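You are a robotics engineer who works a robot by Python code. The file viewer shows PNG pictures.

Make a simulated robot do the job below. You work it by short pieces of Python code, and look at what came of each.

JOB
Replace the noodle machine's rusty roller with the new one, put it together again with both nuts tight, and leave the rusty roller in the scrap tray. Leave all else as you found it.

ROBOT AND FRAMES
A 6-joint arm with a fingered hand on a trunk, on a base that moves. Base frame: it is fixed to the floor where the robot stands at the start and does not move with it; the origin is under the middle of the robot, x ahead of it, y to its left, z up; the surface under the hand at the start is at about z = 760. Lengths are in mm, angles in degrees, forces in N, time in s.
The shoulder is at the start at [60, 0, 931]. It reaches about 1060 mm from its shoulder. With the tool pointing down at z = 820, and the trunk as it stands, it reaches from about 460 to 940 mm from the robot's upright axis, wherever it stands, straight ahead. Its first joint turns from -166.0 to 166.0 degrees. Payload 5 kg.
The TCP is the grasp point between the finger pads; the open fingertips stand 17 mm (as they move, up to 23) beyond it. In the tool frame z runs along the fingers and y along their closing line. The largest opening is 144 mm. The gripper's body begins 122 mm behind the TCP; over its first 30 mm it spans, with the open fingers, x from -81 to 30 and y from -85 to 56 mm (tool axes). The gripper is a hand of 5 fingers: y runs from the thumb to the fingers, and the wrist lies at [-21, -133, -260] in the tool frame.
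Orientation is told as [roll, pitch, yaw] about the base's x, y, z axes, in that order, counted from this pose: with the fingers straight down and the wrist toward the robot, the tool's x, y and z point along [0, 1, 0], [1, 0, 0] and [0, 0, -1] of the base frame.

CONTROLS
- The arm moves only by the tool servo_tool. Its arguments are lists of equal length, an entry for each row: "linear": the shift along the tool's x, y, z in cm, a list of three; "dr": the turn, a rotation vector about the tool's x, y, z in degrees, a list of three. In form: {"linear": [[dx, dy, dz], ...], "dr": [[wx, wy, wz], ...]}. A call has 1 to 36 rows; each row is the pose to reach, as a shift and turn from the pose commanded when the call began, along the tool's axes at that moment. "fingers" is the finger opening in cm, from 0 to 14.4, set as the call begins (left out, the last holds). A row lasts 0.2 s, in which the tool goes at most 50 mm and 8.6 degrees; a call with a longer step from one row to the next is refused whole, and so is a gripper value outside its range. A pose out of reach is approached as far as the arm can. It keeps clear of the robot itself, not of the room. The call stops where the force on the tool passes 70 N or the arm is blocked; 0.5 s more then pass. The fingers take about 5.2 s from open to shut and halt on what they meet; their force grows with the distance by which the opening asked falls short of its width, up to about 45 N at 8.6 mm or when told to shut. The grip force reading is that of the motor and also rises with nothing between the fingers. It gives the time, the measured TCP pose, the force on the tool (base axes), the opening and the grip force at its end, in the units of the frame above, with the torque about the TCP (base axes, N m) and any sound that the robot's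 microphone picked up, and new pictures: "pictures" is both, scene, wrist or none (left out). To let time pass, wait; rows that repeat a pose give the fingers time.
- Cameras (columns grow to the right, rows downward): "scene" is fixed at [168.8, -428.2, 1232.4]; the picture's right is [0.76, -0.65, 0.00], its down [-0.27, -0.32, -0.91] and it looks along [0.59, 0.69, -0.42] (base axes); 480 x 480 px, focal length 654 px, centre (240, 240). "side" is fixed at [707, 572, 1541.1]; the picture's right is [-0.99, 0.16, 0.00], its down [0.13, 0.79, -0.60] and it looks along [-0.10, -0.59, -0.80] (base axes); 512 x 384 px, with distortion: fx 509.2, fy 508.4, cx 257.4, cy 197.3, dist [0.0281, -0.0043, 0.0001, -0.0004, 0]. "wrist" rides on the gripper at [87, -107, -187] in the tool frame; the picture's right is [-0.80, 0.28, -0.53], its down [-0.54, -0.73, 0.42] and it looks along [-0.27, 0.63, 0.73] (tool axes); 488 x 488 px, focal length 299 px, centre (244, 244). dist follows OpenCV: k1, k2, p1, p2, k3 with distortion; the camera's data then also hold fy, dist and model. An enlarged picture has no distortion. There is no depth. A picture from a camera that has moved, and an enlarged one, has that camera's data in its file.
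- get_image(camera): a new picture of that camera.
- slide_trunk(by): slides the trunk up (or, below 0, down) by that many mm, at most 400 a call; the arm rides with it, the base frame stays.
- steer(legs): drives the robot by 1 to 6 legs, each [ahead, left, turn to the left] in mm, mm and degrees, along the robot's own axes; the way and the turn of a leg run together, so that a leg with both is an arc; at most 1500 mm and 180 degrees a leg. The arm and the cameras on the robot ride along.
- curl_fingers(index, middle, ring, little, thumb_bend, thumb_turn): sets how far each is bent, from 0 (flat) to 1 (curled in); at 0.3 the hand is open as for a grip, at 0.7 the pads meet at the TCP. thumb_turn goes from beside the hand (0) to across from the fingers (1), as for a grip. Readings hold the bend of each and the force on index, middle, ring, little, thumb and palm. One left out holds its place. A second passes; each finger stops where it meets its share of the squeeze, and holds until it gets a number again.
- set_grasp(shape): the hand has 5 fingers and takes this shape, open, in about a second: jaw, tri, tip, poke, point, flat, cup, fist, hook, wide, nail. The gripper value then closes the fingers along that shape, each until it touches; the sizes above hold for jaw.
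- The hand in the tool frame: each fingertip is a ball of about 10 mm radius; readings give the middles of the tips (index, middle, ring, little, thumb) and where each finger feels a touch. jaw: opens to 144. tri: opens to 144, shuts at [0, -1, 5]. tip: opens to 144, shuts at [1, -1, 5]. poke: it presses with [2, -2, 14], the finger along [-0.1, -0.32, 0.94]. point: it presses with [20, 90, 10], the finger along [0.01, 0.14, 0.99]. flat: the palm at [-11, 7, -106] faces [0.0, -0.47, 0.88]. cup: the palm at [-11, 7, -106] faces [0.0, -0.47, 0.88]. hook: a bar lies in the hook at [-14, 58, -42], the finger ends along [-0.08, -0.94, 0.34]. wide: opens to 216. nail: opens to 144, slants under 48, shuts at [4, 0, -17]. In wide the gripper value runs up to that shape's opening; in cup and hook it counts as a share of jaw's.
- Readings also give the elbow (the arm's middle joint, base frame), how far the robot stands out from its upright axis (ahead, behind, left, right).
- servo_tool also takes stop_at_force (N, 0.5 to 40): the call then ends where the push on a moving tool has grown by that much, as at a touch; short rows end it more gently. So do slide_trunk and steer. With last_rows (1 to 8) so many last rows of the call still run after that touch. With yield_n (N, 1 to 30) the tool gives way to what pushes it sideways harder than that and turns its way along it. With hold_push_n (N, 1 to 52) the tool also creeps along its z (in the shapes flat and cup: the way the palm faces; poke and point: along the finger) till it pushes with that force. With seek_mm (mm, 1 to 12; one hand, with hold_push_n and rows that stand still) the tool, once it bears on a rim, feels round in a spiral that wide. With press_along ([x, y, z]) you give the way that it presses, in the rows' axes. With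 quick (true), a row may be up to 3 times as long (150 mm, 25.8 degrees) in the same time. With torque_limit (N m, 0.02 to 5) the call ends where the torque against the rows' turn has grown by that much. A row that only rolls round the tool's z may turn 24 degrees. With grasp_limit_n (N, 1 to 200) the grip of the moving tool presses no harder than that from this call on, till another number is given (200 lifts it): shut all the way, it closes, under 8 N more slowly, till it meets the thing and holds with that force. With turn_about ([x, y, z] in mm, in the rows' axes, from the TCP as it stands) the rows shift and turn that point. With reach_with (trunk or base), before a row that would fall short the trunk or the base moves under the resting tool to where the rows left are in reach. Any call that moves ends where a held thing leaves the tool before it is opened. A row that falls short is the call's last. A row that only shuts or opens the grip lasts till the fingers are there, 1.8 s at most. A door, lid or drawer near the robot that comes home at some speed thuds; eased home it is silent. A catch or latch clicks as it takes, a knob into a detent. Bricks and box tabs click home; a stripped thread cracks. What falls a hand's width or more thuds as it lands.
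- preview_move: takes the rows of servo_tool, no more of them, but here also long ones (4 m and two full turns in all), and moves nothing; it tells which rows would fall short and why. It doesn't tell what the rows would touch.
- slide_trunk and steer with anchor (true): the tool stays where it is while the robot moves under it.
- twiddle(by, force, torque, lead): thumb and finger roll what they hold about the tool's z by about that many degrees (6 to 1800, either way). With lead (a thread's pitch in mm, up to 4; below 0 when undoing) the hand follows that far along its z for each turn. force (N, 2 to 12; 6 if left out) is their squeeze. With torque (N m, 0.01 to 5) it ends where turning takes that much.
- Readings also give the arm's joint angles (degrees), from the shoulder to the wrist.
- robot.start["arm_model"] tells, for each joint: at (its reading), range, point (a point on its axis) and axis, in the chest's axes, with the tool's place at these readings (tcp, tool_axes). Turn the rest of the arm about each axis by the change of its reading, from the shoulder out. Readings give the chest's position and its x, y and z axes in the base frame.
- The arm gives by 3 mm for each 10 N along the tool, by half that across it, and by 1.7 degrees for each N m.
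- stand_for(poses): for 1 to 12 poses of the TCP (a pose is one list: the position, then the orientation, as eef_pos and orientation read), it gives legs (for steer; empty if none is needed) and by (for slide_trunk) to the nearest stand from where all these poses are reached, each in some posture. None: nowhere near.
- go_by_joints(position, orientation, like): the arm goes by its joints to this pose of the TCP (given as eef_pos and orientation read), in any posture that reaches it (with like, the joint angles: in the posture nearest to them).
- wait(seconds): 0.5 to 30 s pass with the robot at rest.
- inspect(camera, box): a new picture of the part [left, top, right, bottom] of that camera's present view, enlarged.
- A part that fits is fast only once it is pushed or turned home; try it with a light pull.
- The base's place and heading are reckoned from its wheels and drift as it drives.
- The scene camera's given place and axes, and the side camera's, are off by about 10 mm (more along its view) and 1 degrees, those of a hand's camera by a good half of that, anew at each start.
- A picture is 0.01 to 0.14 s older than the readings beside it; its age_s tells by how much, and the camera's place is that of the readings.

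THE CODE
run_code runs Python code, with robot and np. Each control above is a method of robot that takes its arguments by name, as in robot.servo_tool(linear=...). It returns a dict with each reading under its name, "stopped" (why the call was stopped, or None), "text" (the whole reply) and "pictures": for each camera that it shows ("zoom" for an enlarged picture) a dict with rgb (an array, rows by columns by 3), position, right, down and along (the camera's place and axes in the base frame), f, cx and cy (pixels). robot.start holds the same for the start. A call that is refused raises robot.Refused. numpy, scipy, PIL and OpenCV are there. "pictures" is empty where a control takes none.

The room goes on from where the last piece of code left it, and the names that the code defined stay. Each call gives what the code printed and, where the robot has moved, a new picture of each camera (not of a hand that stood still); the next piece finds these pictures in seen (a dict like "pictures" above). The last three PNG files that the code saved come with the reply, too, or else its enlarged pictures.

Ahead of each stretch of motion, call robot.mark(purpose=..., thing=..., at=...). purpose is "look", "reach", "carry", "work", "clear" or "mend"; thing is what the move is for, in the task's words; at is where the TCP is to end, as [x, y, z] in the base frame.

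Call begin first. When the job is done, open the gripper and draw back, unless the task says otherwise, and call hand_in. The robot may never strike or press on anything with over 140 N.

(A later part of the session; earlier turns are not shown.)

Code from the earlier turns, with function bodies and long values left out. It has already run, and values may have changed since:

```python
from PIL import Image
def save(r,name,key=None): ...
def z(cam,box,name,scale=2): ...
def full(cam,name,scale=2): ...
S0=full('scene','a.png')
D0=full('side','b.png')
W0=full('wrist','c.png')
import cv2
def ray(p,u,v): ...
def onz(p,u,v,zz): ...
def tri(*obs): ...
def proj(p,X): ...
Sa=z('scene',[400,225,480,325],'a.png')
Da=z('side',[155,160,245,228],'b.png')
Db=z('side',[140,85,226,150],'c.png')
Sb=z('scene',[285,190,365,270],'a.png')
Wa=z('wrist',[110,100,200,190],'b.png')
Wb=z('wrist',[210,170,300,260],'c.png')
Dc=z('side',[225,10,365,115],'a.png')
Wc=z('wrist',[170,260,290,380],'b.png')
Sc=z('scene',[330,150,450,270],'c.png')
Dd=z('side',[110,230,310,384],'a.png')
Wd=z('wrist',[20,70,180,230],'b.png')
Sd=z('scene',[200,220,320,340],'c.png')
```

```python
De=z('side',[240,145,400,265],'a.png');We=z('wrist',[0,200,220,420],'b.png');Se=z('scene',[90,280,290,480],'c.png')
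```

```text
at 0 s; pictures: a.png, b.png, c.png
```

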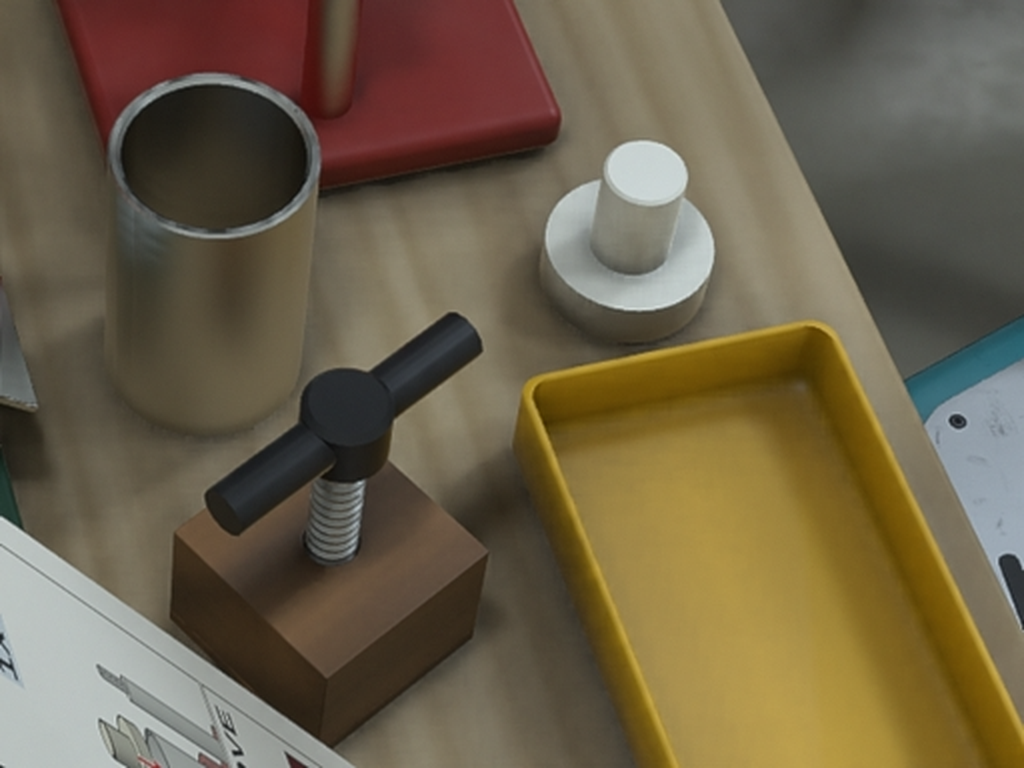

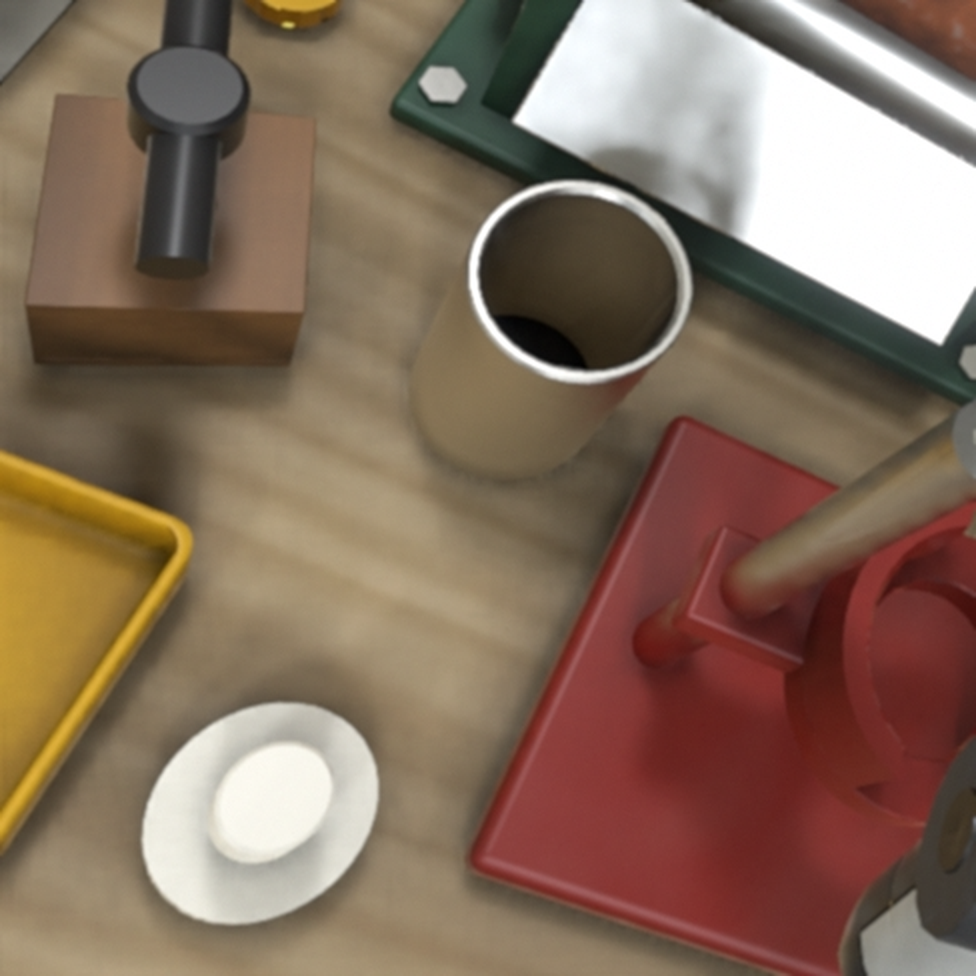

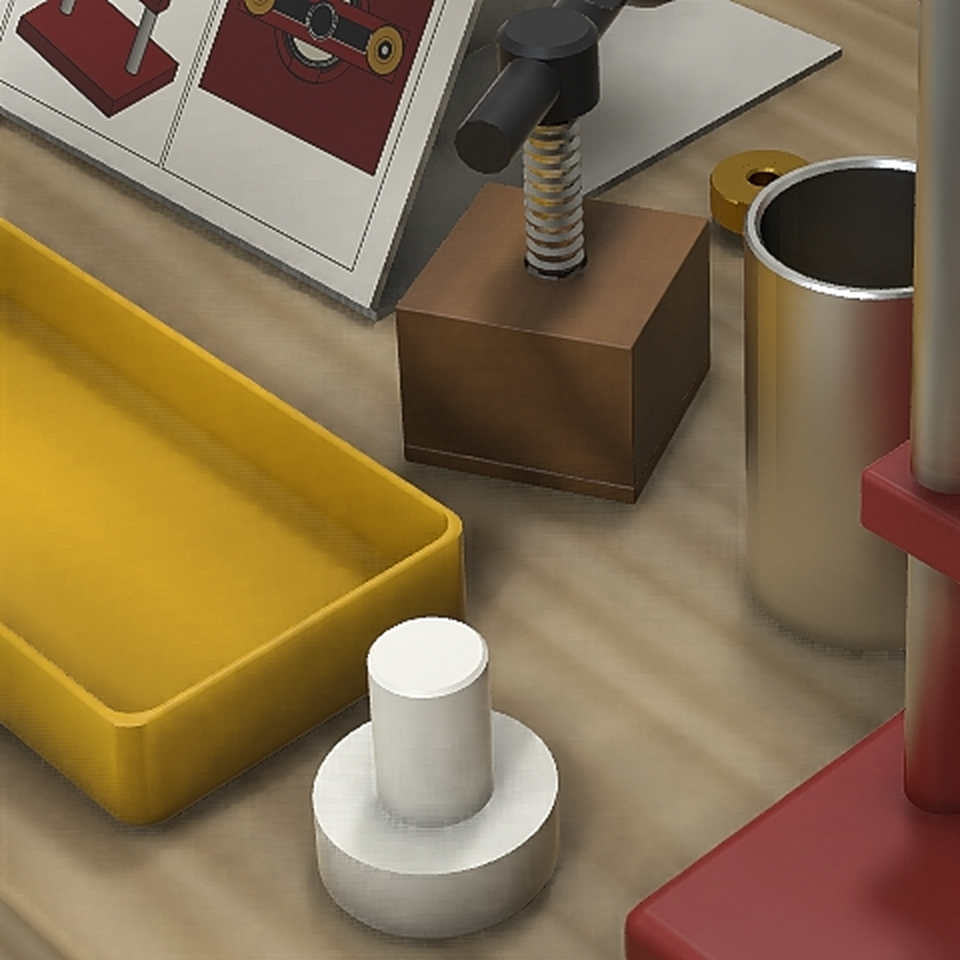

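```python
from scipy.spatial.transform import Rotation as Rot
from scipy.optimize import least_squares
R0=np.array([[0,1,0],[1,0,0],[0,0,-1]],float).T
def Rof(o): return Rot.from_euler('xyz',o,degrees=True).as_matrix()@R0
def Oof(R): return Rot.from_matrix(R@R0.T).as_euler('xyz',degrees=True)
def kind(p):
    if np.allclose(p['position'],S0['position'],atol=.5): return 0
    if np.allclose(p['position'],D0['position'],atol=.5): return 1
    return 2
CAL=np.zeros((3,6))
def fix(p,cal=None):
    if p.get('fixed'): return p
    c=(CAL if cal is None else cal)[p.setdefault('kind',kind(p)) if 'kind' not in p else p['kind']]
    M=np.array([p['right'],p['down'],p['along']]).T
    q={k:v for k,v in p.items()}
    q['position']=p['position']+M@c[:3]
    M2=M@Rot.from_rotvec(np.radians(c[3:])).as_matrix()
    q['right'],q['down'],q['along']=M2.T
    q['fixed']=True
    return q
OBS=[] # name,pic,U,V (2x px), sigma mm
def ob(name,*l,s=0.3):
    for p,U,V in l: OBS.append((name,p,U/2,V/2,s))
ob('studL',(Sb,617,106),(Da,245,188),(Wa,682,146))
ob('studR',(Sa,841,135),(Db,249,175),(Wb,744,178))
ob('holeL',(Sb,232,443),(Da,696,188),(Wa,423,546))
ob('holeR',(Sa,543,467),(Db,673,199))
ob('pinL',(Da,697,198),(Wa,418,558))
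ob('cL1',(Sb,227,518),(Da,779,114),(Wa,461,680))
ob('cL2',(Da,812,231),(Wa,278,565))
ob('cR1',(Sa,569,547),(Db,754,138))
ob('cR2',(Sa,381,480),(Db,781,236))
ob('postL',(Sb,91,296),(Dc,553,371),(Wc,615,215))
ob('bar1',(Dd,160,244),(Wd,641,386))
ob('bar2',(Dd,180,399),(Wd,454,267))
ob('bar3',(Dd,200,565),(Wd,253,140),(Sd,600,265))
ob('foot',(Dd,437,365),(Wd,276,460),(Sd,523,562))
ob('ynut1',(Wd,283,753),(Sd,394,776))
ob('ynut2',(Dd,276,734),(Sd,343,208),s=0.8)
ob('plunger',(De,646,172),(We,274,796),(Se,428,655),s=.5)
ob('tee',(De,347,406),(We,189,87),(Se,548,31),s=.5)
ob('blk1',(De,488,552),(We,27,305),(Se,398,307))
ob('blk2',(We,303,311),(Se,632,348))
ob('blk3',(De,175,533),(We,316,120),(Se,709,217))
ob('blk4',(De,328,677),(We,56,95),(Se,486,183))
KNOWN={}
def tipw(r,i): return np.array(r['eef_pos'])+Rof(r['orientation'])@np.array(r['fingertips'][i])
for i,n in enumerate(['i0','m0','r0','l0','t0']): KNOWN[n]=(tipw(robot.start,i),1.5)
ob('i0',(Sc,228,485),(Wb,570,595),(Dc,172,460),s=.8)
ob('m0',(Sc,405,555),(Wb,775,745),s=.8)
ob('r0',(Sc,590,572),s=.8);ob('l0',(Sc,778,397),s=.8);ob('t0',(Dc,897,355),(Sd,215,400),s=1.5)
PT={}
def BA(verbose=True,thr=0.7):
    global CAL,PT
    names=sorted({o[0] for o in OBS if o[0] in KNOWN or sum(q[0]==o[0] for q in OBS)>1})
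    obs=[o for o in OBS if o[0] in names]
    X0=[KNOWN[n][0] if n in KNOWN else tri(*[(fix(o[1]),o[2],o[3]) for o in obs if o[0]==n])[0] for n in names]
    ki=np.array([kind(o[1]) for o in obs]);ni=np.array([names.index(o[0]) for o in obs])
    M=np.array([np.array([o[1]['right'],o[1]['down'],o[1]['along']]).T for o in obs]);P=np.array([o[1]['position'] for o in obs])
    dc=np.array([M[j].T@ray(o[1],o[2],o[3])[1] for j,o in enumerate(obs)]);dc=dc[:,:2]/dc[:,2:]
    sg=np.array([o[4] for o in obs])
    sig=np.array([[10,10,15,1,1,1],[10,10,15,1,1,1],[5,5,8,.6,.6,.6]])
    def err(x):
        cal=x[:18].reshape(3,6);X=x[18:].reshape(-1,3)
        Rc=Rot.from_rotvec(np.radians(cal[:,3:])).as_matrix()
        l=np.einsum('nji,nj->ni',M,X[ni]-P)-cal[ki,:3]
        l=np.einsum('nji,nj->ni',Rc[ki],l)
        return l[:,:2]-dc*l[:,2:]
    def res(x):
        X=x[18:].reshape(-1,3)
        return np.concatenate([(err(x)/sg[:,None]).ravel(),x[:18]/sig.ravel()]+[(X[names.index(n)]-KNOWN[n][0])/KNOWN[n][1] for n in KNOWN if n in names])
    s=least_squares(res,np.concatenate([CAL.ravel(),np.ravel(X0)]),loss='soft_l1')
    CAL=s.x[:18].reshape(3,6);PT=dict(zip(names,s.x[18:].reshape(-1,3)))
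    e=err(s.x)
    if verbose:
        sd=np.sqrt(np.diag(np.linalg.inv(s.jac.T@s.jac)))
        print(CAL,'rms',np.sqrt((e**2).mean()));print('sd',sd[12:18],sd[18:].reshape(-1,3)[names.index('studL')])
        for o,ee in zip(obs,e):
            if np.linalg.norm(ee)>thr: print('res',o[0],kind(o[1]),ee)
BA()
for n in PT: print(n,PT[n],KNOWN[n][0] if n in KNOWN else '')
```

```text
[[-9.2  -4.9  25.06  0.13  0.15  0.59]
 [-4.27  2.57  1.23 -0.43  0.45 -0.39]
 [-4.61  6.01 -5.12 -0.05 -0.24  0.03]] rms 0.20413517281112925
sd [2.1  2.07 2.75 0.37 0.41 0.39] [2.22 2.3  1.88]
res i0 1 [0.97 0.35]
res t0 0 [-0.64 -1.41]
bar1 [832.52 158.59 775.3 ] 
bar2 [828.05 214.46 775.02] 
bar3 [823.63 270.2  774.94] 
blk1 [529.17 130.5  803.83] 
blk2 [560.61  80.43 803.69] 
blk3 [610.8  111.32 804.02] 
blk4 [579.09 161.76 804.11] 
cL1 [675.14  68.36 921.11] 
cL2 [673.29  89.54 921.36] 
cR1 [ 689.32 -101.45  921.35] 
cR2 [687.48 -80.14 921.32] 
foot [746.88 209.42 761.5 ] 
holeL [687.92  80.08 921.5 ] 
holeR [702.24 -89.82 921.6 ] 
i0 [ 615.48  -55.48 1002.34] [ 614.82  -55.54 1002.  ]
l0 [ 614.48 -125.14 1033.29] [ 614.39 -125.44 1032.6 ]
m0 [ 616.31  -79.75 1001.  ] [ 616.87  -80.44 1000.8 ]
pinL [687.94  80.14 919.58] 
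plunger [456.13  16.23 810.91] 
postL [ 534.24  -51.9  1019.81] 
r0 [ 617.26 -102.95 1006.52] [ 617.23 -102.64 1006.9 ]
studL [747.69  85.06 939.53] 
studR [761.97 -84.52 939.64] 
t0 [ 451.86  -64.85 1003.27] [ 451.7   -63.46 1003.9 ]
tee [570.21 121.53 868.14] 
ynut1 [666.25 153.11 774.44] 
ynut2 [803.62 324.92 774.43]
at 0 s; pictures: none, as the robot has not moved
```

```python
def T(*l): return tri(*[(fix(p),U/2,V/2) for p,U,V in l])
def Z(p,U,V,zz): return onz(fix(p),U/2,V/2,zz)
def onplane(p,U,V,P,n):
    o,d=ray(fix(p),U/2,V/2);n=np.array(n,float);return o+d*((np.array(P)-o)@n)/(d@n)
def PR(p,X): return proj(fix(p),X)*2
def mframe():
    global MC,MU,MV,MYAW
    MC=(PT['studL']+PT['studR']+PT['holeL']+PT['holeR'])/4;MC[2]=0
    v=(PT['studL']+PT['holeL']-PT['studR']-PT['holeR']);v[2]=0;MV=v/np.linalg.norm(v);MU=np.array([MV[1],-MV[0],0]);MYAW=np.degrees(np.arctan2(MU[1],MU[0]))
mframe();print(MC,MYAW)
def toM(X): d=np.array(X)-MC;return np.array([d@MU,d@MV,d[2]])
def frM(a,b,c): return MC+a*MU+b*MV+np.array([0,0,c])
print('sign top right',T((Da,612,510),(S0,470,226)) , 'Z', Z(D0,422,412,1040))
print('sign bottom right',Z(Se,375,312,762))
print('sign 5',T((Dd,682,202),(S0,376,277)),'4',T((Dd,783,508),(S0,296,260)),'S',T((Dd,780,655),(S0,272,215)))
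# nut dims
n=PT['studL']-fix(Sb)['position'];n[2]=0
for nm,uv in dict(left=(464,165),topL=(468,135),botL=(464,205),hubL=(526,270),hubR=(690,280)).items(): print(nm,onplane(Sb,*uv,PT['studL'],n)-PT['studL'])
print('nut top',T((Da,248,200),(Wa,673,160),(Sb,615,128)), Z(Da,137,205,937.4)-Z(Da,361,197,937.4))
print('cap bottom',onplane(Sa,558,646,PT['cR1'],MV),'far end',toM(onplane(Da,174,354,PT['cL2'],MV)))
print('slot',toM(onplane(Sa,657,797,frM(0,-93,0),MV)),toM(onplane(Sa,697,550,frM(0,-93,0),MV)),toM(onplane(Sa,757,512,frM(0,-93,0),MV)))
print('axle end R',toM(onplane(Sa,762,743,MC,MU)))
print('axle end L',toM(onplane(Da,542,568,[0,0,884],[0,0,1])))
print('tray corner',T((Sc,400,645),(D0,240,420)))
print('crank',T((Wc,740,170),(S0,1000,825)))
# top view on table plane
def ortho(p,zz,x0=340,x1=920,y0=-320,y1=440,s=1.5):
    q=fix(p);xs=np.arange(x1,x0,-1/s);ys=np.arange(y1,y0,-1/s)
    Y,X=np.meshgrid(ys,xs);P=np.stack([X,Y,np.full_like(X,zz)],-1).reshape(-1,3)
    uv=proj(q,P).reshape(2,*X.shape).astype(np.float32)-0.5
    im=cv2.remap(p['rgb'],uv[0],uv[1],cv2.INTER_CUBIC)
    for x in range((x0//50+1)*50,x1,50):
        r=int((x1-x)*s);cv2.line(im,(0,r),(im.shape[1],r),(0,255,255),1) if x%100==0 else None;cv2.putText(im,str(x),(2,r),0,.45,(255,255,0),1)
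    for y in range((y0//50+1)*50,y1,50):
        c=int((y1-y)*s);cv2.line(im,(c,0),(c,im.shape[0]),(0,255,255),1) if y%100==0 else None;cv2.putText(im,str(y),(c,12),0,.45,(255,255,0),1)
    return im
Image.fromarray(ortho(D0,760)).save('a.png');Image.fromarray(ortho(W0,760)).save('b.png')
```

```text
[724.95  -2.3    0.  ] 4.815845939488378
sign top right (array([ 702.6,  213.9, 1031.1]), [4.8, 4.8]) Z [ 703.96  218.08 1040.  ]
sign bottom right [558.17 185.56 762.  ]
sign 5 (array([673.4, 282.6, 987.7]), [0.6, 0.6]) 4 (array([662.2, 361.5, 985.4]), [0.7, 0.7]) S (array([ 670.2,  401.8, 1008.9]), [0.8, 0.8])
left [-9.79 11.43 -7.13]
topL [-9.62 11.23 -3.84]
botL [ -9.66  11.28 -11.5 ]
hubL [ -5.36   6.26 -18.3 ]
hubR [  5.44  -6.35 -18.49]
nut top (array([747.6,  85.2, 937.1]), [0.0, 0.1, 0.1]) [29.46 -3.24  0.  ]
cap bottom [ 690.02 -101.4   909.63] far end [ 43.45  95.85 920.93]
slot [ -9.01 -93.   876.01] [ -7.97 -93.   906.  ] [  5.35 -93.   905.45]
axle end R [  0.   -99.76 881.69]
axle end L [  0.08 116.04 884.  ]
tray corner (array([842.9,  84.9, 870.6]), [2.2, 2.2])
crank (array([ 710. , -174.7,  795.7]), [0.6, 0.6])
at 0 s; pictures: a.png, b.png
```

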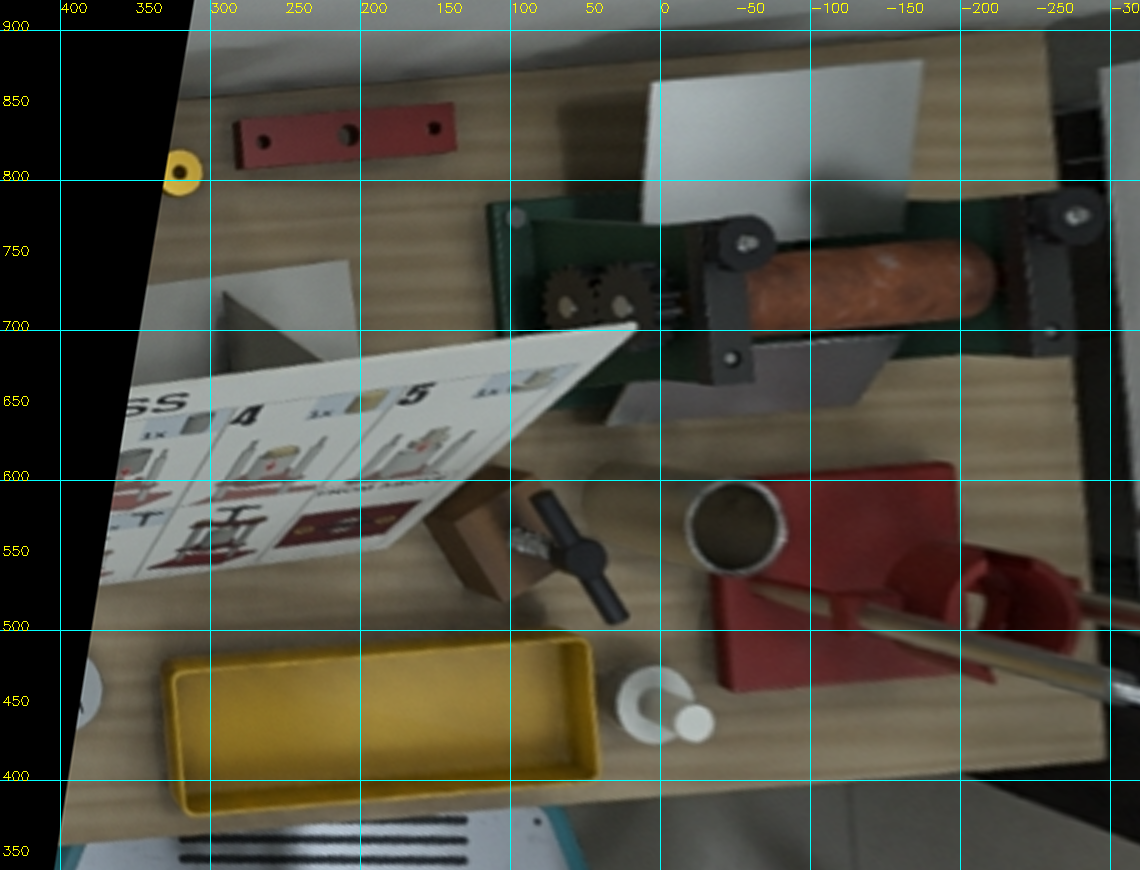

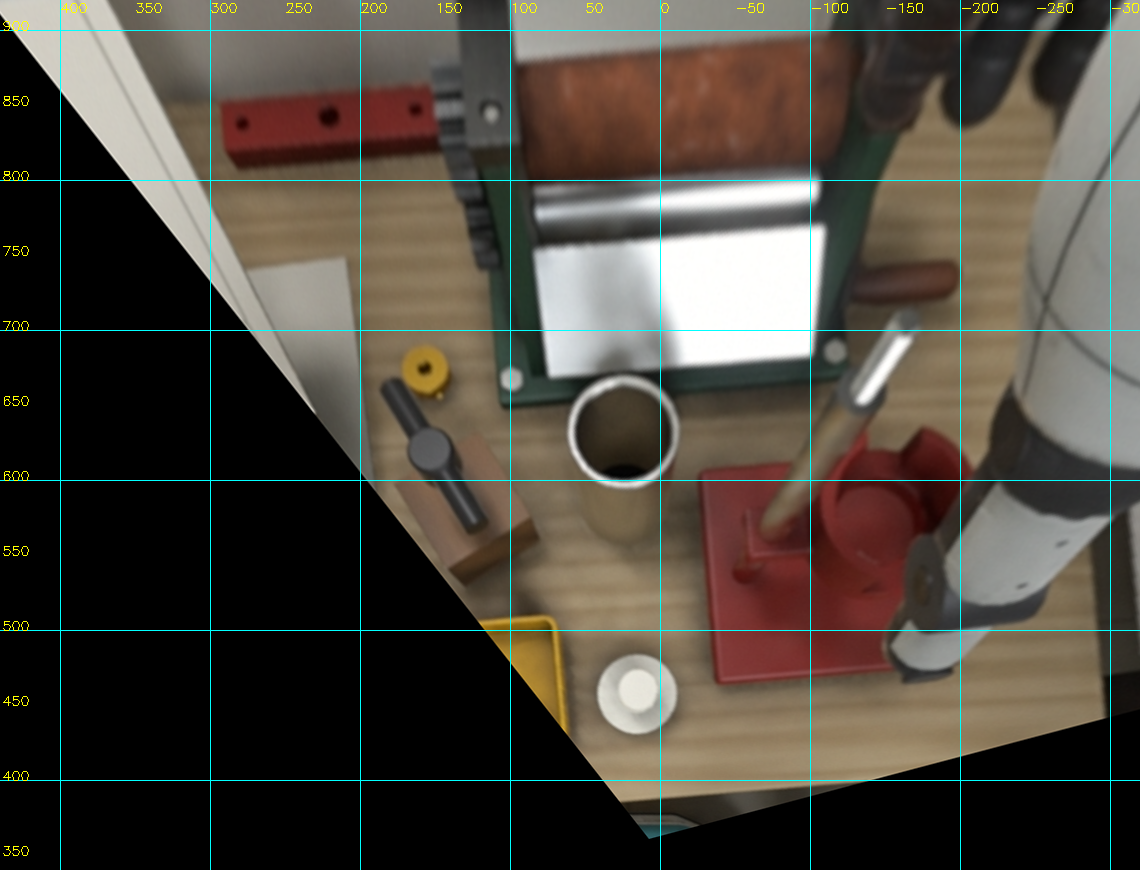

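```python
from scipy.spatial.transform import Slerp
ST=robot.start
def show(r,extra=False):
    global ST
    ST=r
    print('t',r['time'],'stop',r['stopped'],'pos',r['eef_pos'],'ori',r['orientation'],'F',r['wrist_force'],'M',r['moment'],'w',r['width'],'g',r['grip_force'],'ff',r['finger forces'])
    base={'stopped','text','time','eef_pos','orientation','wrist_force','moment','width','grip_force','shape','bend','finger forces','fingertips','joint angles','elbow','trunk travel left (down, up)','robot x, y, heading','stands out','chest position','chest axes','pictures'}
    for k in r:
        if k not in base: print('  ',k,':',r[k])
    if extra: print('  tips',r['fingertips'],'J',r['joint angles'],'chest',r['chest position'],r['robot x, y, heading'])
    return r
def cur(): return np.array(ST['eef_pos'],float),Rof(ST['orientation'])
def torows(poses,ref=None):
    p0,Rc=ref or cur()
    lin=[(Rc.T@(np.array(p)-p0)/10).tolist() for p,R in poses]
    dr=[np.degrees(Rot.from_matrix(Rc.T@R).as_rotvec()).tolist() for p,R in poses]
    return lin,dr
def plan(wps,v=40,w=7,blend=30,acc=12,vend=None):
    p0,Rc=cur();P=[p0];Rs=[Rc]
    for p,o in wps:
        P.append(np.array(p,float));Rs.append(Rs[-1] if o is None else (Rof(o) if np.ndim(o)==1 else o))
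    k=v/w
    Q=[np.concatenate([p,k*np.degrees(Rot.from_matrix(R@Rc.T).as_rotvec())]) for p,R in zip(P,Rs)]
    pts=[Q[0]]
    for i in range(1,len(Q)-1):
        a=Q[i-1]-Q[i];b=Q[i+1]-Q[i];la=np.linalg.norm(a);lb=np.linalg.norm(b)
        bl=blend[i-1] if np.ndim(blend) else blend
        A=Q[i]+a/la*min(bl,la*(.5 if i>1 else .9));B=Q[i]+b/lb*min(bl,lb*(.5 if i<len(Q)-2 else .9))
        for t in np.linspace(0,1,15): pts.append((1-t)**2*A+2*t*(1-t)*Q[i]+t*t*B)
    pts.append(Q[-1]);pts=np.array(pts)
    d=np.diff(pts,axis=0);ds=np.maximum(np.linalg.norm(d[:,:3],axis=1),np.linalg.norm(d[:,3:],axis=1));s=np.concatenate([[0],np.cumsum(ds)]);L=s[-1]
    for n in range(1,200):
        st=np.array([min(v,acc*(i+.6),(vend or acc)*(n-i-.4)) for i in range(n)])
        if st.sum()>=L: break
    ss=np.cumsum(st)/st.sum()*L
    q=np.array([np.interp(ss,s,pts[:,j]) for j in range(6)]).T
    return [(x[:3],Rot.from_rotvec(np.radians(x[3:]/k)).as_matrix()@Rc) for x in q]
def move(wps,v=40,w=7,blend=30,acc=12,vend=None,ref=None,extra=False,**kw):
    poses=plan(wps,v,w,blend,acc,vend)
    assert len(poses)<=36,len(poses)
    lin,dr=torows(poses,ref)
    return show(robot.servo_tool(linear=lin,dr=dr,**kw),extra)
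def prev(wps):
    lin,dr=torows([(np.array(p,float),Rof(o)) for p,o in wps])
    r=robot.preview_move(linear=lin,dr=dr);print(r['text']);return r
def hold(n=1,extra=False,**kw): return show(robot.servo_tool(linear=[[0,0,0]]*n,dr=[[0,0,0]]*n,**kw),extra)
prev([((545,-64,1060),(0,0,0)),((690,-78,1060),(0,0,10)),((762,-84.5,990),(0,0,15)),((800,-210,990),(0,0,35)),((800,-210,775),(0,0,35)),((660,-215,790),(0,0,60))])
robot.mark(purpose='reach',thing='right nut',at=[762,-84.5,938])
move([((540,-64,1062),(0,0,0)),((700,-79,1062),(0,0,10)),((762,-84.5,985),(0,0,15))],blend=[25,50])
show(robot.set_grasp(shape='tip'),True)
```

```text
would fall short: row 4 (row 4: the arm is stretched; short by 12.0 mm and 2.0 degrees; another posture of the arm reaches the last pose; with reach_with the robot looks for a place from which the rows are in reach)
fingertips at the last pose, as now bent (base frame): [[692.0, -141.0, 786.0], [714.0, -152.0, 785.0], [735.0, -163.0, 791.0], [752.0, -176.0, 817.0], [618.0, -287.0, 787.0]]
t 3.4 stop None pos [761.4, -85.5, 985.6] ori [-0.1, 0.1, 15.2] F [-0.1, 0.0, 0.4] M [-0.02, 0.0, 0.0] w 143.7 g 0.0 ff [0.0, 0.0, 0.0, 0.0, 0.1, 0.0]
   joints allow a turn about the tool's z of : [110.0, -50.0]
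t 4.2 stop None pos [761.3, -85.6, 985.7] ori [-0.1, 0.1, 15.1] F [0.5, 1.0, 0.4] M [0.03, -0.02, 0.04] w 136.2 g 0.1 ff [0.0, 0.0, 0.1, 0.0, 0.1, 0.1]
  tips [[0.6, 81.4, 4.3], [-12.1, -4.5, -63.6], [-35.4, -9.8, -76.0], [-51.7, -12.8, -80.8], [0.5, -83.0, 3.0]] J [13.6, 24.3, 0.0, 69.7, 3.5, 63.6, -53.4] chest [2.3, 0.5, 929.9] [-0.2, -2.6, 0.1]
at 5 s; pictures: scene, wrist, side
```

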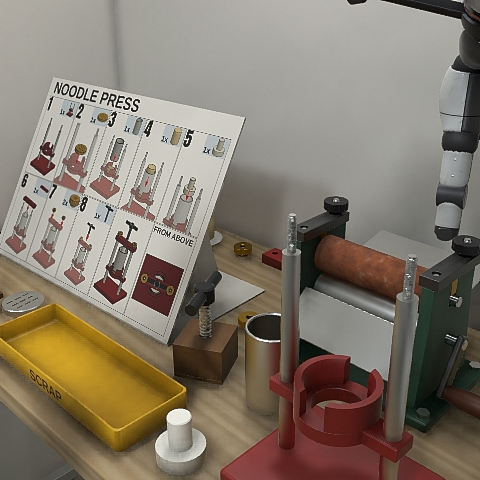

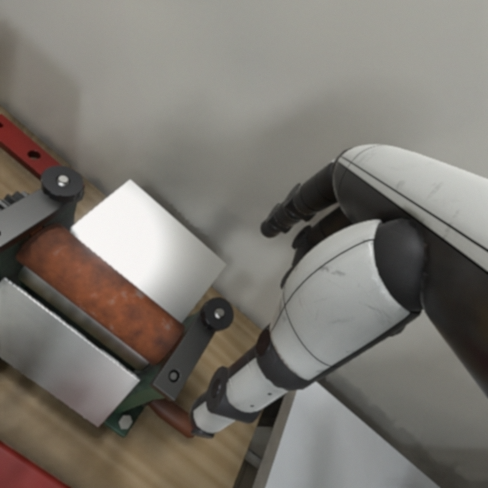

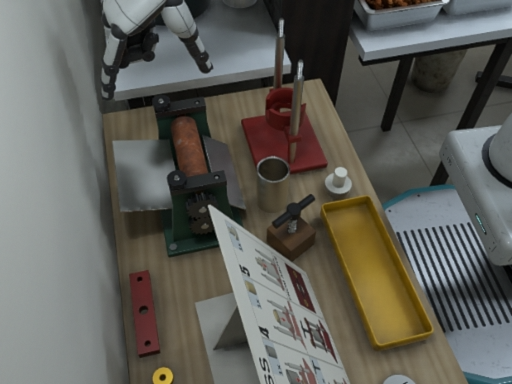

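```python
def zat(cam,X,size,name,marks=(),scale=2):
    """zoom about world point X; size = box width in px of the plain view"""
    base={'scene':S0,'side':D0}.get(cam) or robot.get_image(camera='wrist')['pictures']['wrist']
    u,v=proj(fix(base),X);H,W=base['rgb'].shape[:2];w=size;h=size*H/W
    l=min(max(u-w/2,0),W-w);t=min(max(v-h/2,0),H-h)
    p=z(cam,[int(round(l)),int(round(t)),int(round(l))+int(w),int(round(t))+int(h)],name,scale)
    p['st']={k:ST[k] for k in ('eef_pos','orientation','fingertips')}
    for m in marks: print(name,m if isinstance(m,str) else np.round(m,1),PR(p,PT[m] if isinstance(m,str) else m).round(1))
    return p
W1a=zat('wrist',frM(0,-85,925),125,'a.png',['studR','holeR','cR1','cR2'])
W1b=zat('wrist',PT['studL'],110,'b.png',['studL','bar1','bar2'])
D1=zat('side',ST['eef_pos'],140,'c.png',[tipw(ST,0),tipw(ST,4)])
```

```text
a.png studR [683.1 245. ]
a.png holeR [323.6 740.3]
a.png cR1 [323.5 930.5]
a.png cR2 [155.7 802.8]
b.png studL [488.5 486.3]
b.png bar1 [523.2 531.1]
b.png bar2 [222.1 275.3]
c.png [839.7 -63.8 981.3] [152.9 499.5]
c.png [ 681.  -106.7  982.8] [863.4 292.8]
at 9 s; pictures: a.png, b.png, c.png
```

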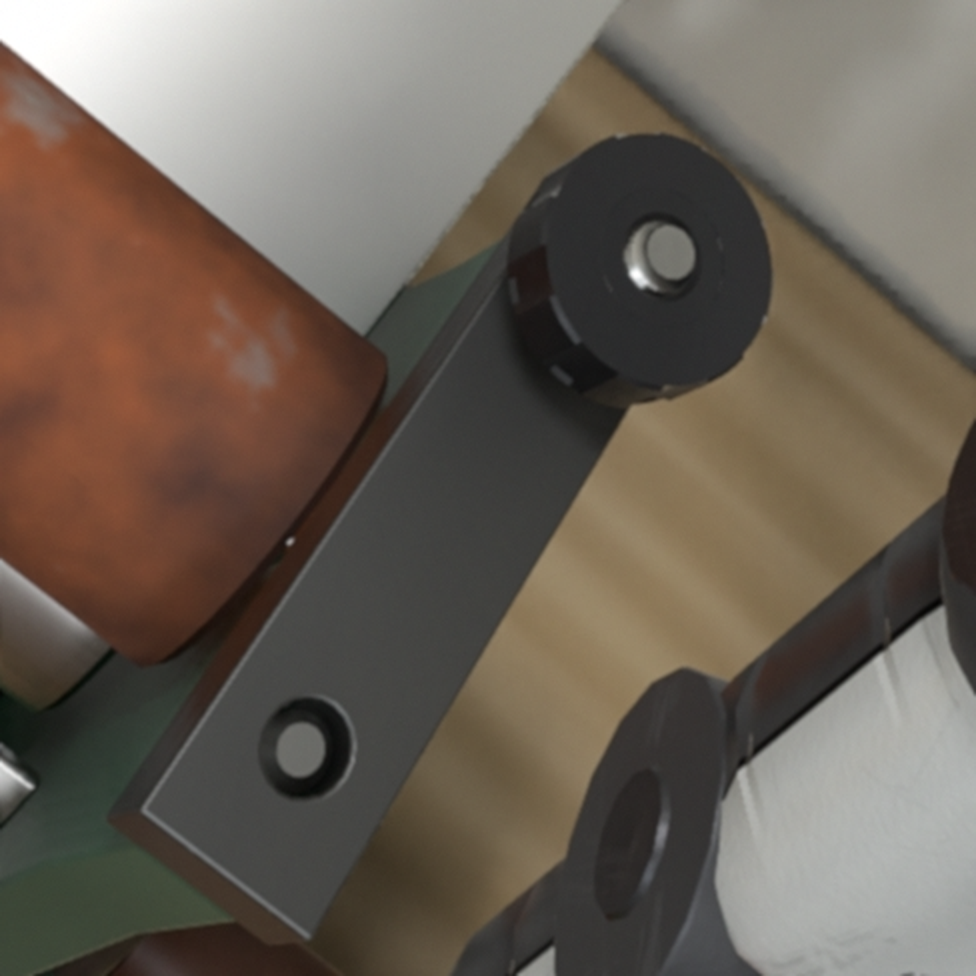

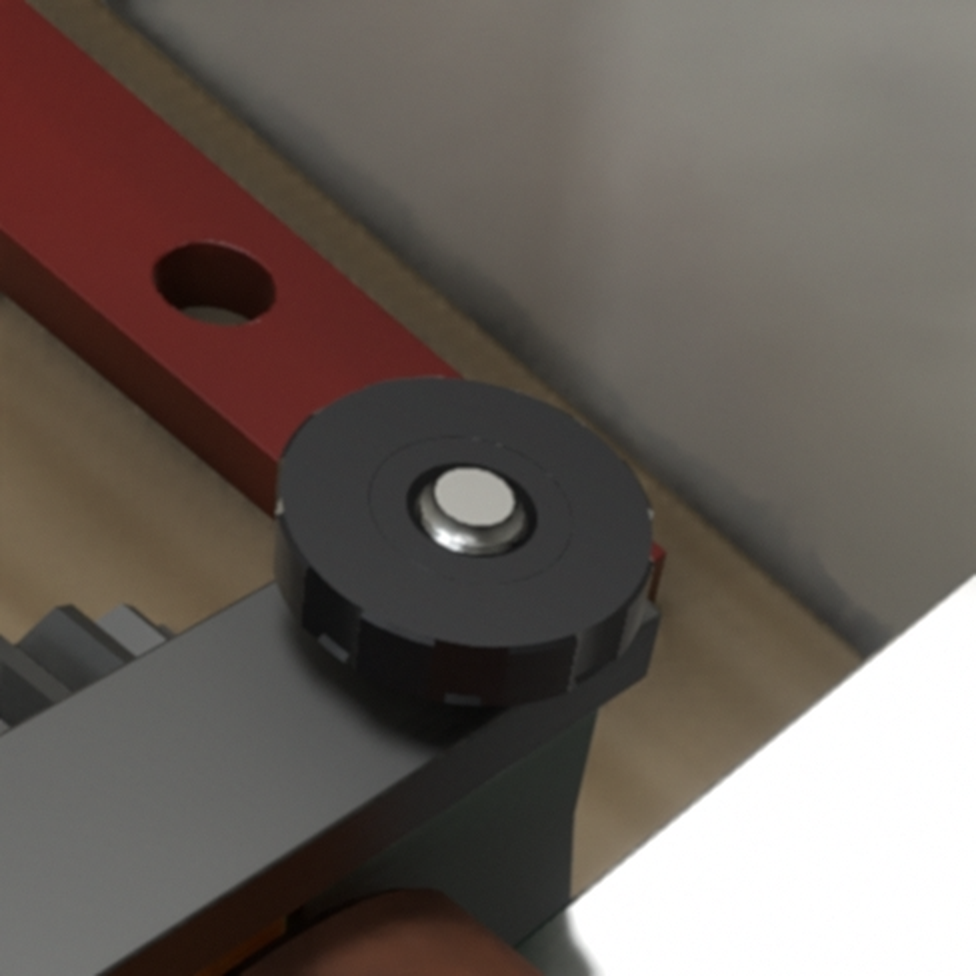

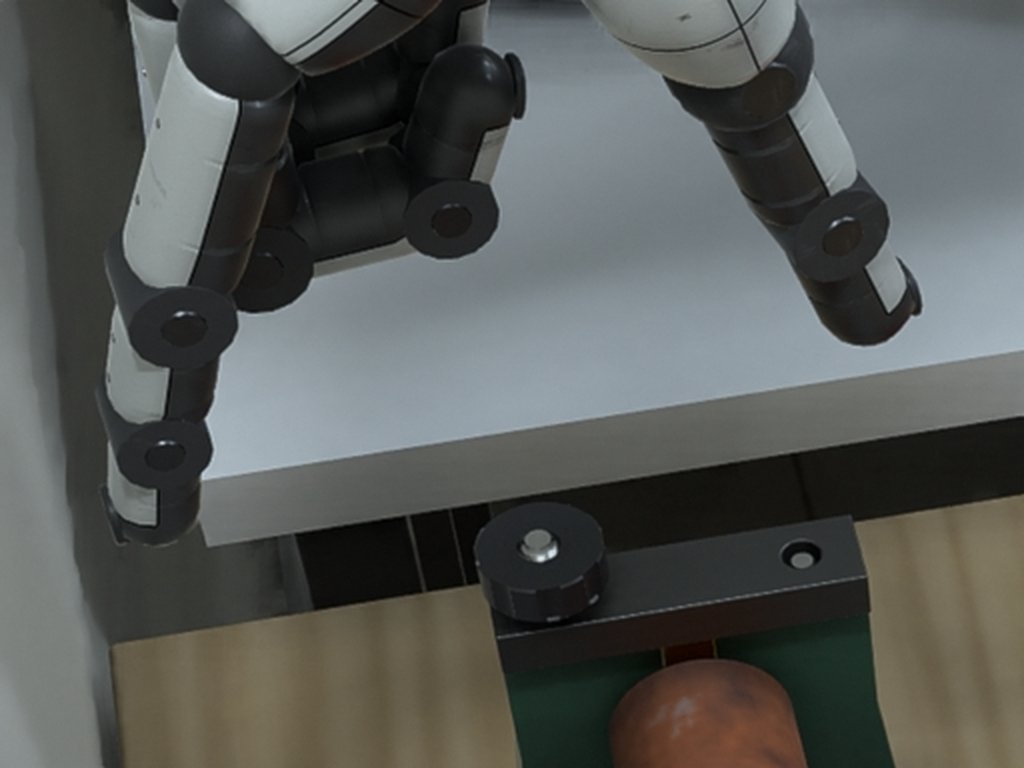

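```python
ob('studR',(W1a,670,251));ob('holeR',(W1a,307,748));ob('cR1',(W1a,309,939));ob('cR2',(W1a,142,809));ob('pinR',(W1a,301,749),(Db,676,209))
ob('studL',(W1b,474,496));ob('bar2',(W1b,215,283))
KNOWN['i1']=(tipw(ST,0),1.0);KNOWN['t1']=(tipw(ST,4),1.0);KNOWN['m1']=(tipw(ST,1),1.0)
ob('i1',(D1,154,500),s=.6);ob('t1',(D1,863,297),s=.6);ob('m1',(D1,466,89),s=.6)
BA();mframe()
for n in ['studL','studR','holeL','holeR','foot']: print(n,PT[n])
print('sign corner',T((Da,612,510),(S0,490,235)))
print('wall base',Z(W1a,780,215,759.5),Z(W1b,770,590,759.5))
print('2nd table edge',T((D1,196,482),(D1,196,482)) if 0 else '', Z(D1,196,482,800),Z(D1,196,482,850))
W1c=zat('wrist',tipw(ST,0),90,'a.png',[tipw(ST,0)]);W1d=zat('wrist',tipw(ST,4),90,'b.png',[tipw(ST,4)]);S1=zat('scene',tipw(ST,4),80,'c.png',[tipw(ST,4)])
```

```text
[[-7.05 -8.52 26.54 -0.18  0.    0.75]
 [-6.55  2.99  4.38 -0.33  0.66 -0.66]
 [-3.19  4.6  -4.08 -0.35 -0.43 -0.18]] rms 0.18778798687152234
sd [1.3  0.94 0.91 0.16 0.24 0.25] [0.57 0.8  1.36]
res i0 1 [1.   0.35]
res t0 1 [0.29 0.77]
res t0 0 [-0.79 -0.78]
studL [746.79  84.29 938.69]
studR [761.33 -84.62 938.94]
holeL [687.14  79.22 921.11]
holeR [701.61 -89.95 921.33]
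foot [744.81 208.02 760.92]
sign corner (array([ 705.6,  204.3, 1023.4]), [0.1, 0.1])
wall base [ 888.24 -140.42  759.5 ] [863.34 137.18 759.5 ]
2nd table edge  [ 867.7  -274.93  800.  ] [ 857.21 -217.47  850.  ]
a.png [839.7 -63.8 981.3] [492.  490.3]
b.png [ 681.  -106.7  982.8] [486.2 483.2]
c.png [ 681.  -106.7  982.8] [562.2 478.2]
at 13 s; pictures: a.png, b.png, c.png
```

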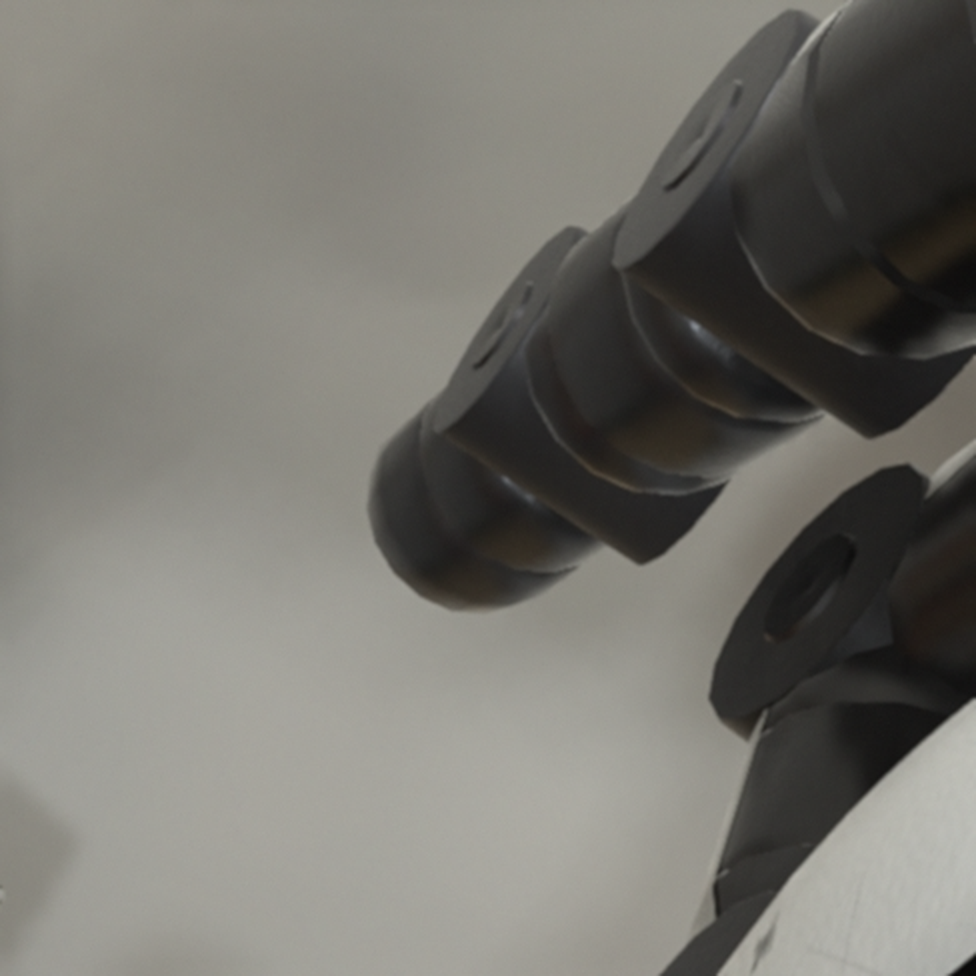

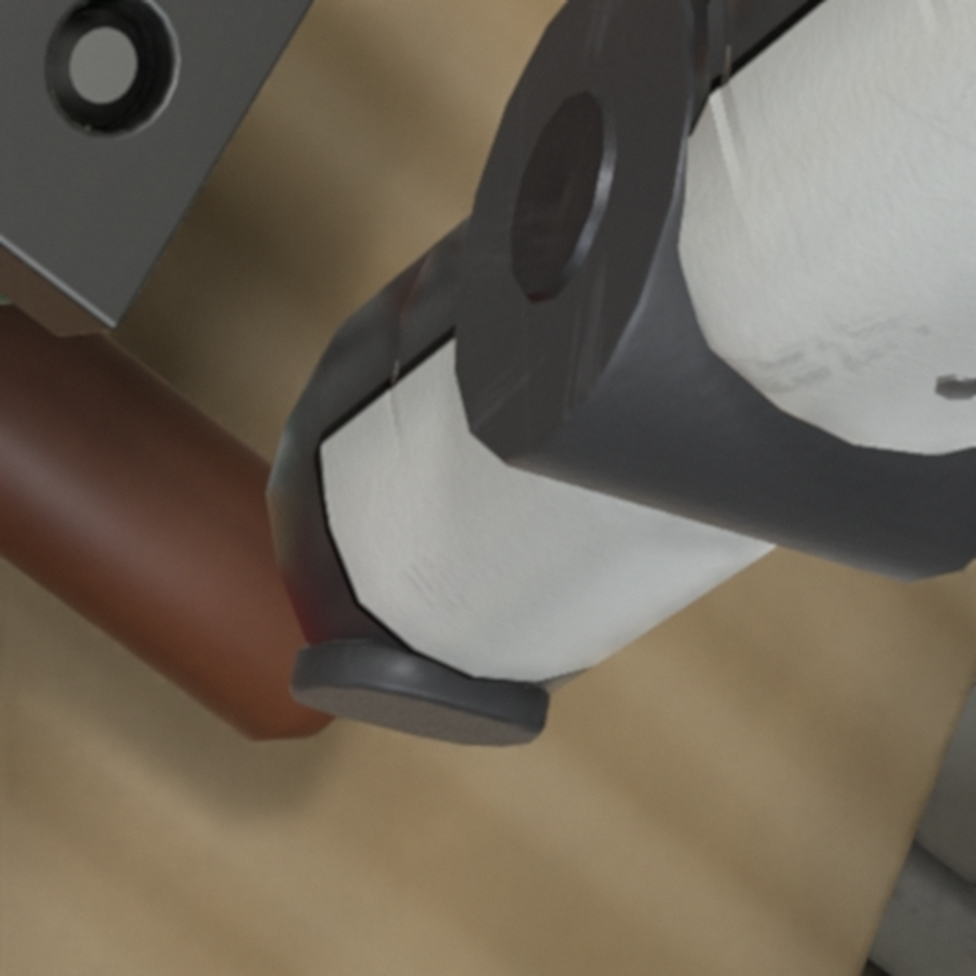

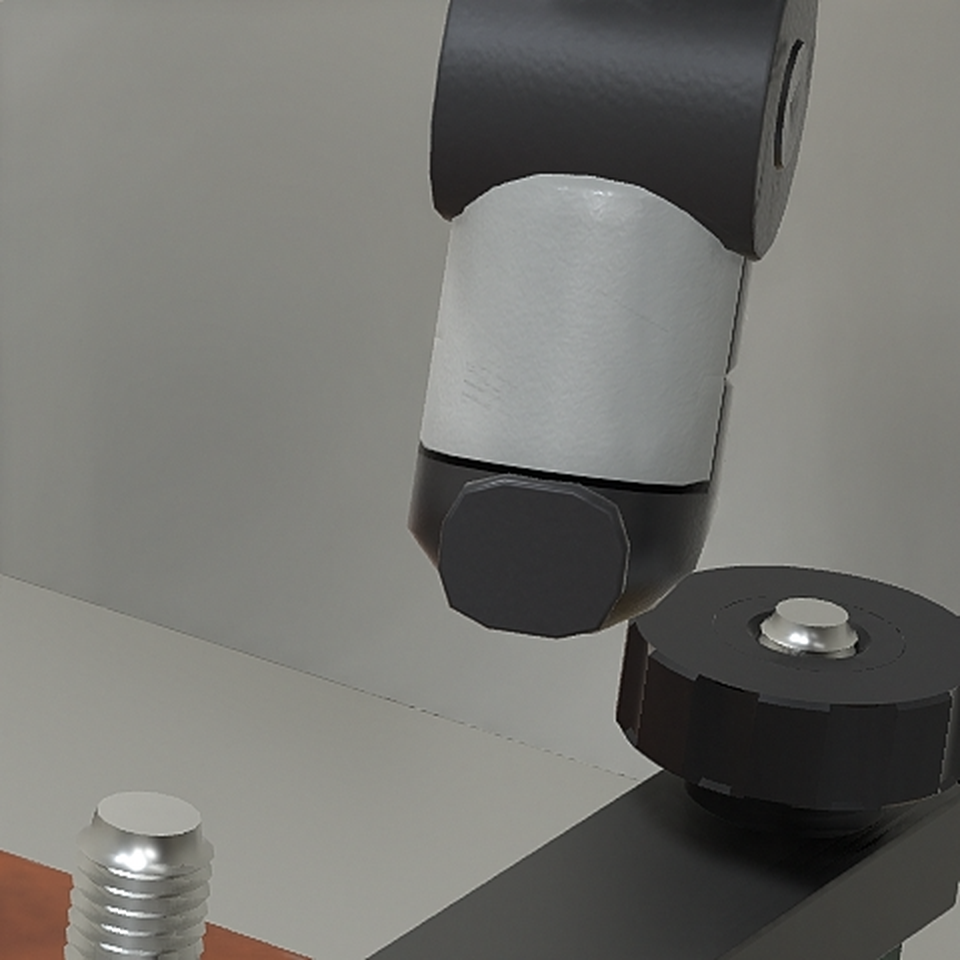

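```python
ob('i1',(W1c,478,500),s=.5);ob('t1',(W1d,480,490),(S1,568,482),s=.6)
BA();mframe()
for n in ['studL','studR','holeL','holeR','foot']: print(n,PT[n])
R=Rof((0,0,15));tg=PT['studR']*[1,1,0]+[0,0,946]-R@np.array([.6,-.8,0])
robot.mark(purpose='reach',thing='right nut',at=tg.tolist())
move([(tg,(0,0,15))],v=3,fingers=4.2,extra=True)
W2=zat('wrist',PT['studR'],130,'a.png',['studR',tipw(ST,0),tipw(ST,4)]);D2=zat('side',PT['studR'],86,'b.png',[tipw(ST,0),tipw(ST,4)]);S2=zat('scene',PT['studR'],80,'c.png',[tipw(ST,4)])
```

```text
[[-6.95 -8.19 27.09 -0.13 -0.01  0.79]
 [-6.8   2.38  4.4  -0.38  0.67 -0.66]
 [-3.11  4.43 -4.   -0.33 -0.47 -0.14]] rms 0.19386258402196202
sd [1.26 0.85 0.86 0.15 0.23 0.25] [0.55 0.7  1.28]
res i0 1 [1.02 0.33]
res t0 1 [0.34 0.72]
res t0 0 [-0.79 -0.7 ]
res t1 1 [ 0.07 -0.76]
studL [746.86  84.52 938.94]
studR [761.37 -84.31 939.02]
holeL [687.23  79.48 921.36]
holeR [701.68 -89.61 921.41]
foot [744.87 208.37 761.42]
t 17.0 stop None pos [762.8, -83.4, 945.1] ori [-0.1, 0.1, 15.2] F [0.3, 0.2, -0.3] M [0.01, -0.01, 0.0] w 41.7 g 0.1 ff [0.1, 0.0, 0.1, 0.1, 0.0, 0.0]
   joints allow a turn about the tool's z of : [110.0, -50.0]
  tips [[-0.3, 30.8, 5.1], [-12.5, -4.9, -67.1], [-34.1, -10.6, -77.9], [-52.1, -11.9, -87.1], [0.0, -31.5, 4.6]] J [13.5, 24.8, 0.0, 74.5, 6.8, 57.7, -53.9] chest [2.4, 0.5, 929.9] [-0.2, -2.6, 0.1]
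a.png studR [491.3 488.9]
a.png [792.6 -75.6 939.9] [577.4 243. ]
a.png [732.4 -91.7 940.6] [405.2 746.8]
b.png [792.6 -75.6 939.9] [283.3 442.3]
b.png [732.4 -91.7 940.6] [708. 318.]
c.png [732.4 -91.7 940.6] [699.  587.6]
at 17 s; pictures: scene, wrist, side, a.png, b.png, c.png
```

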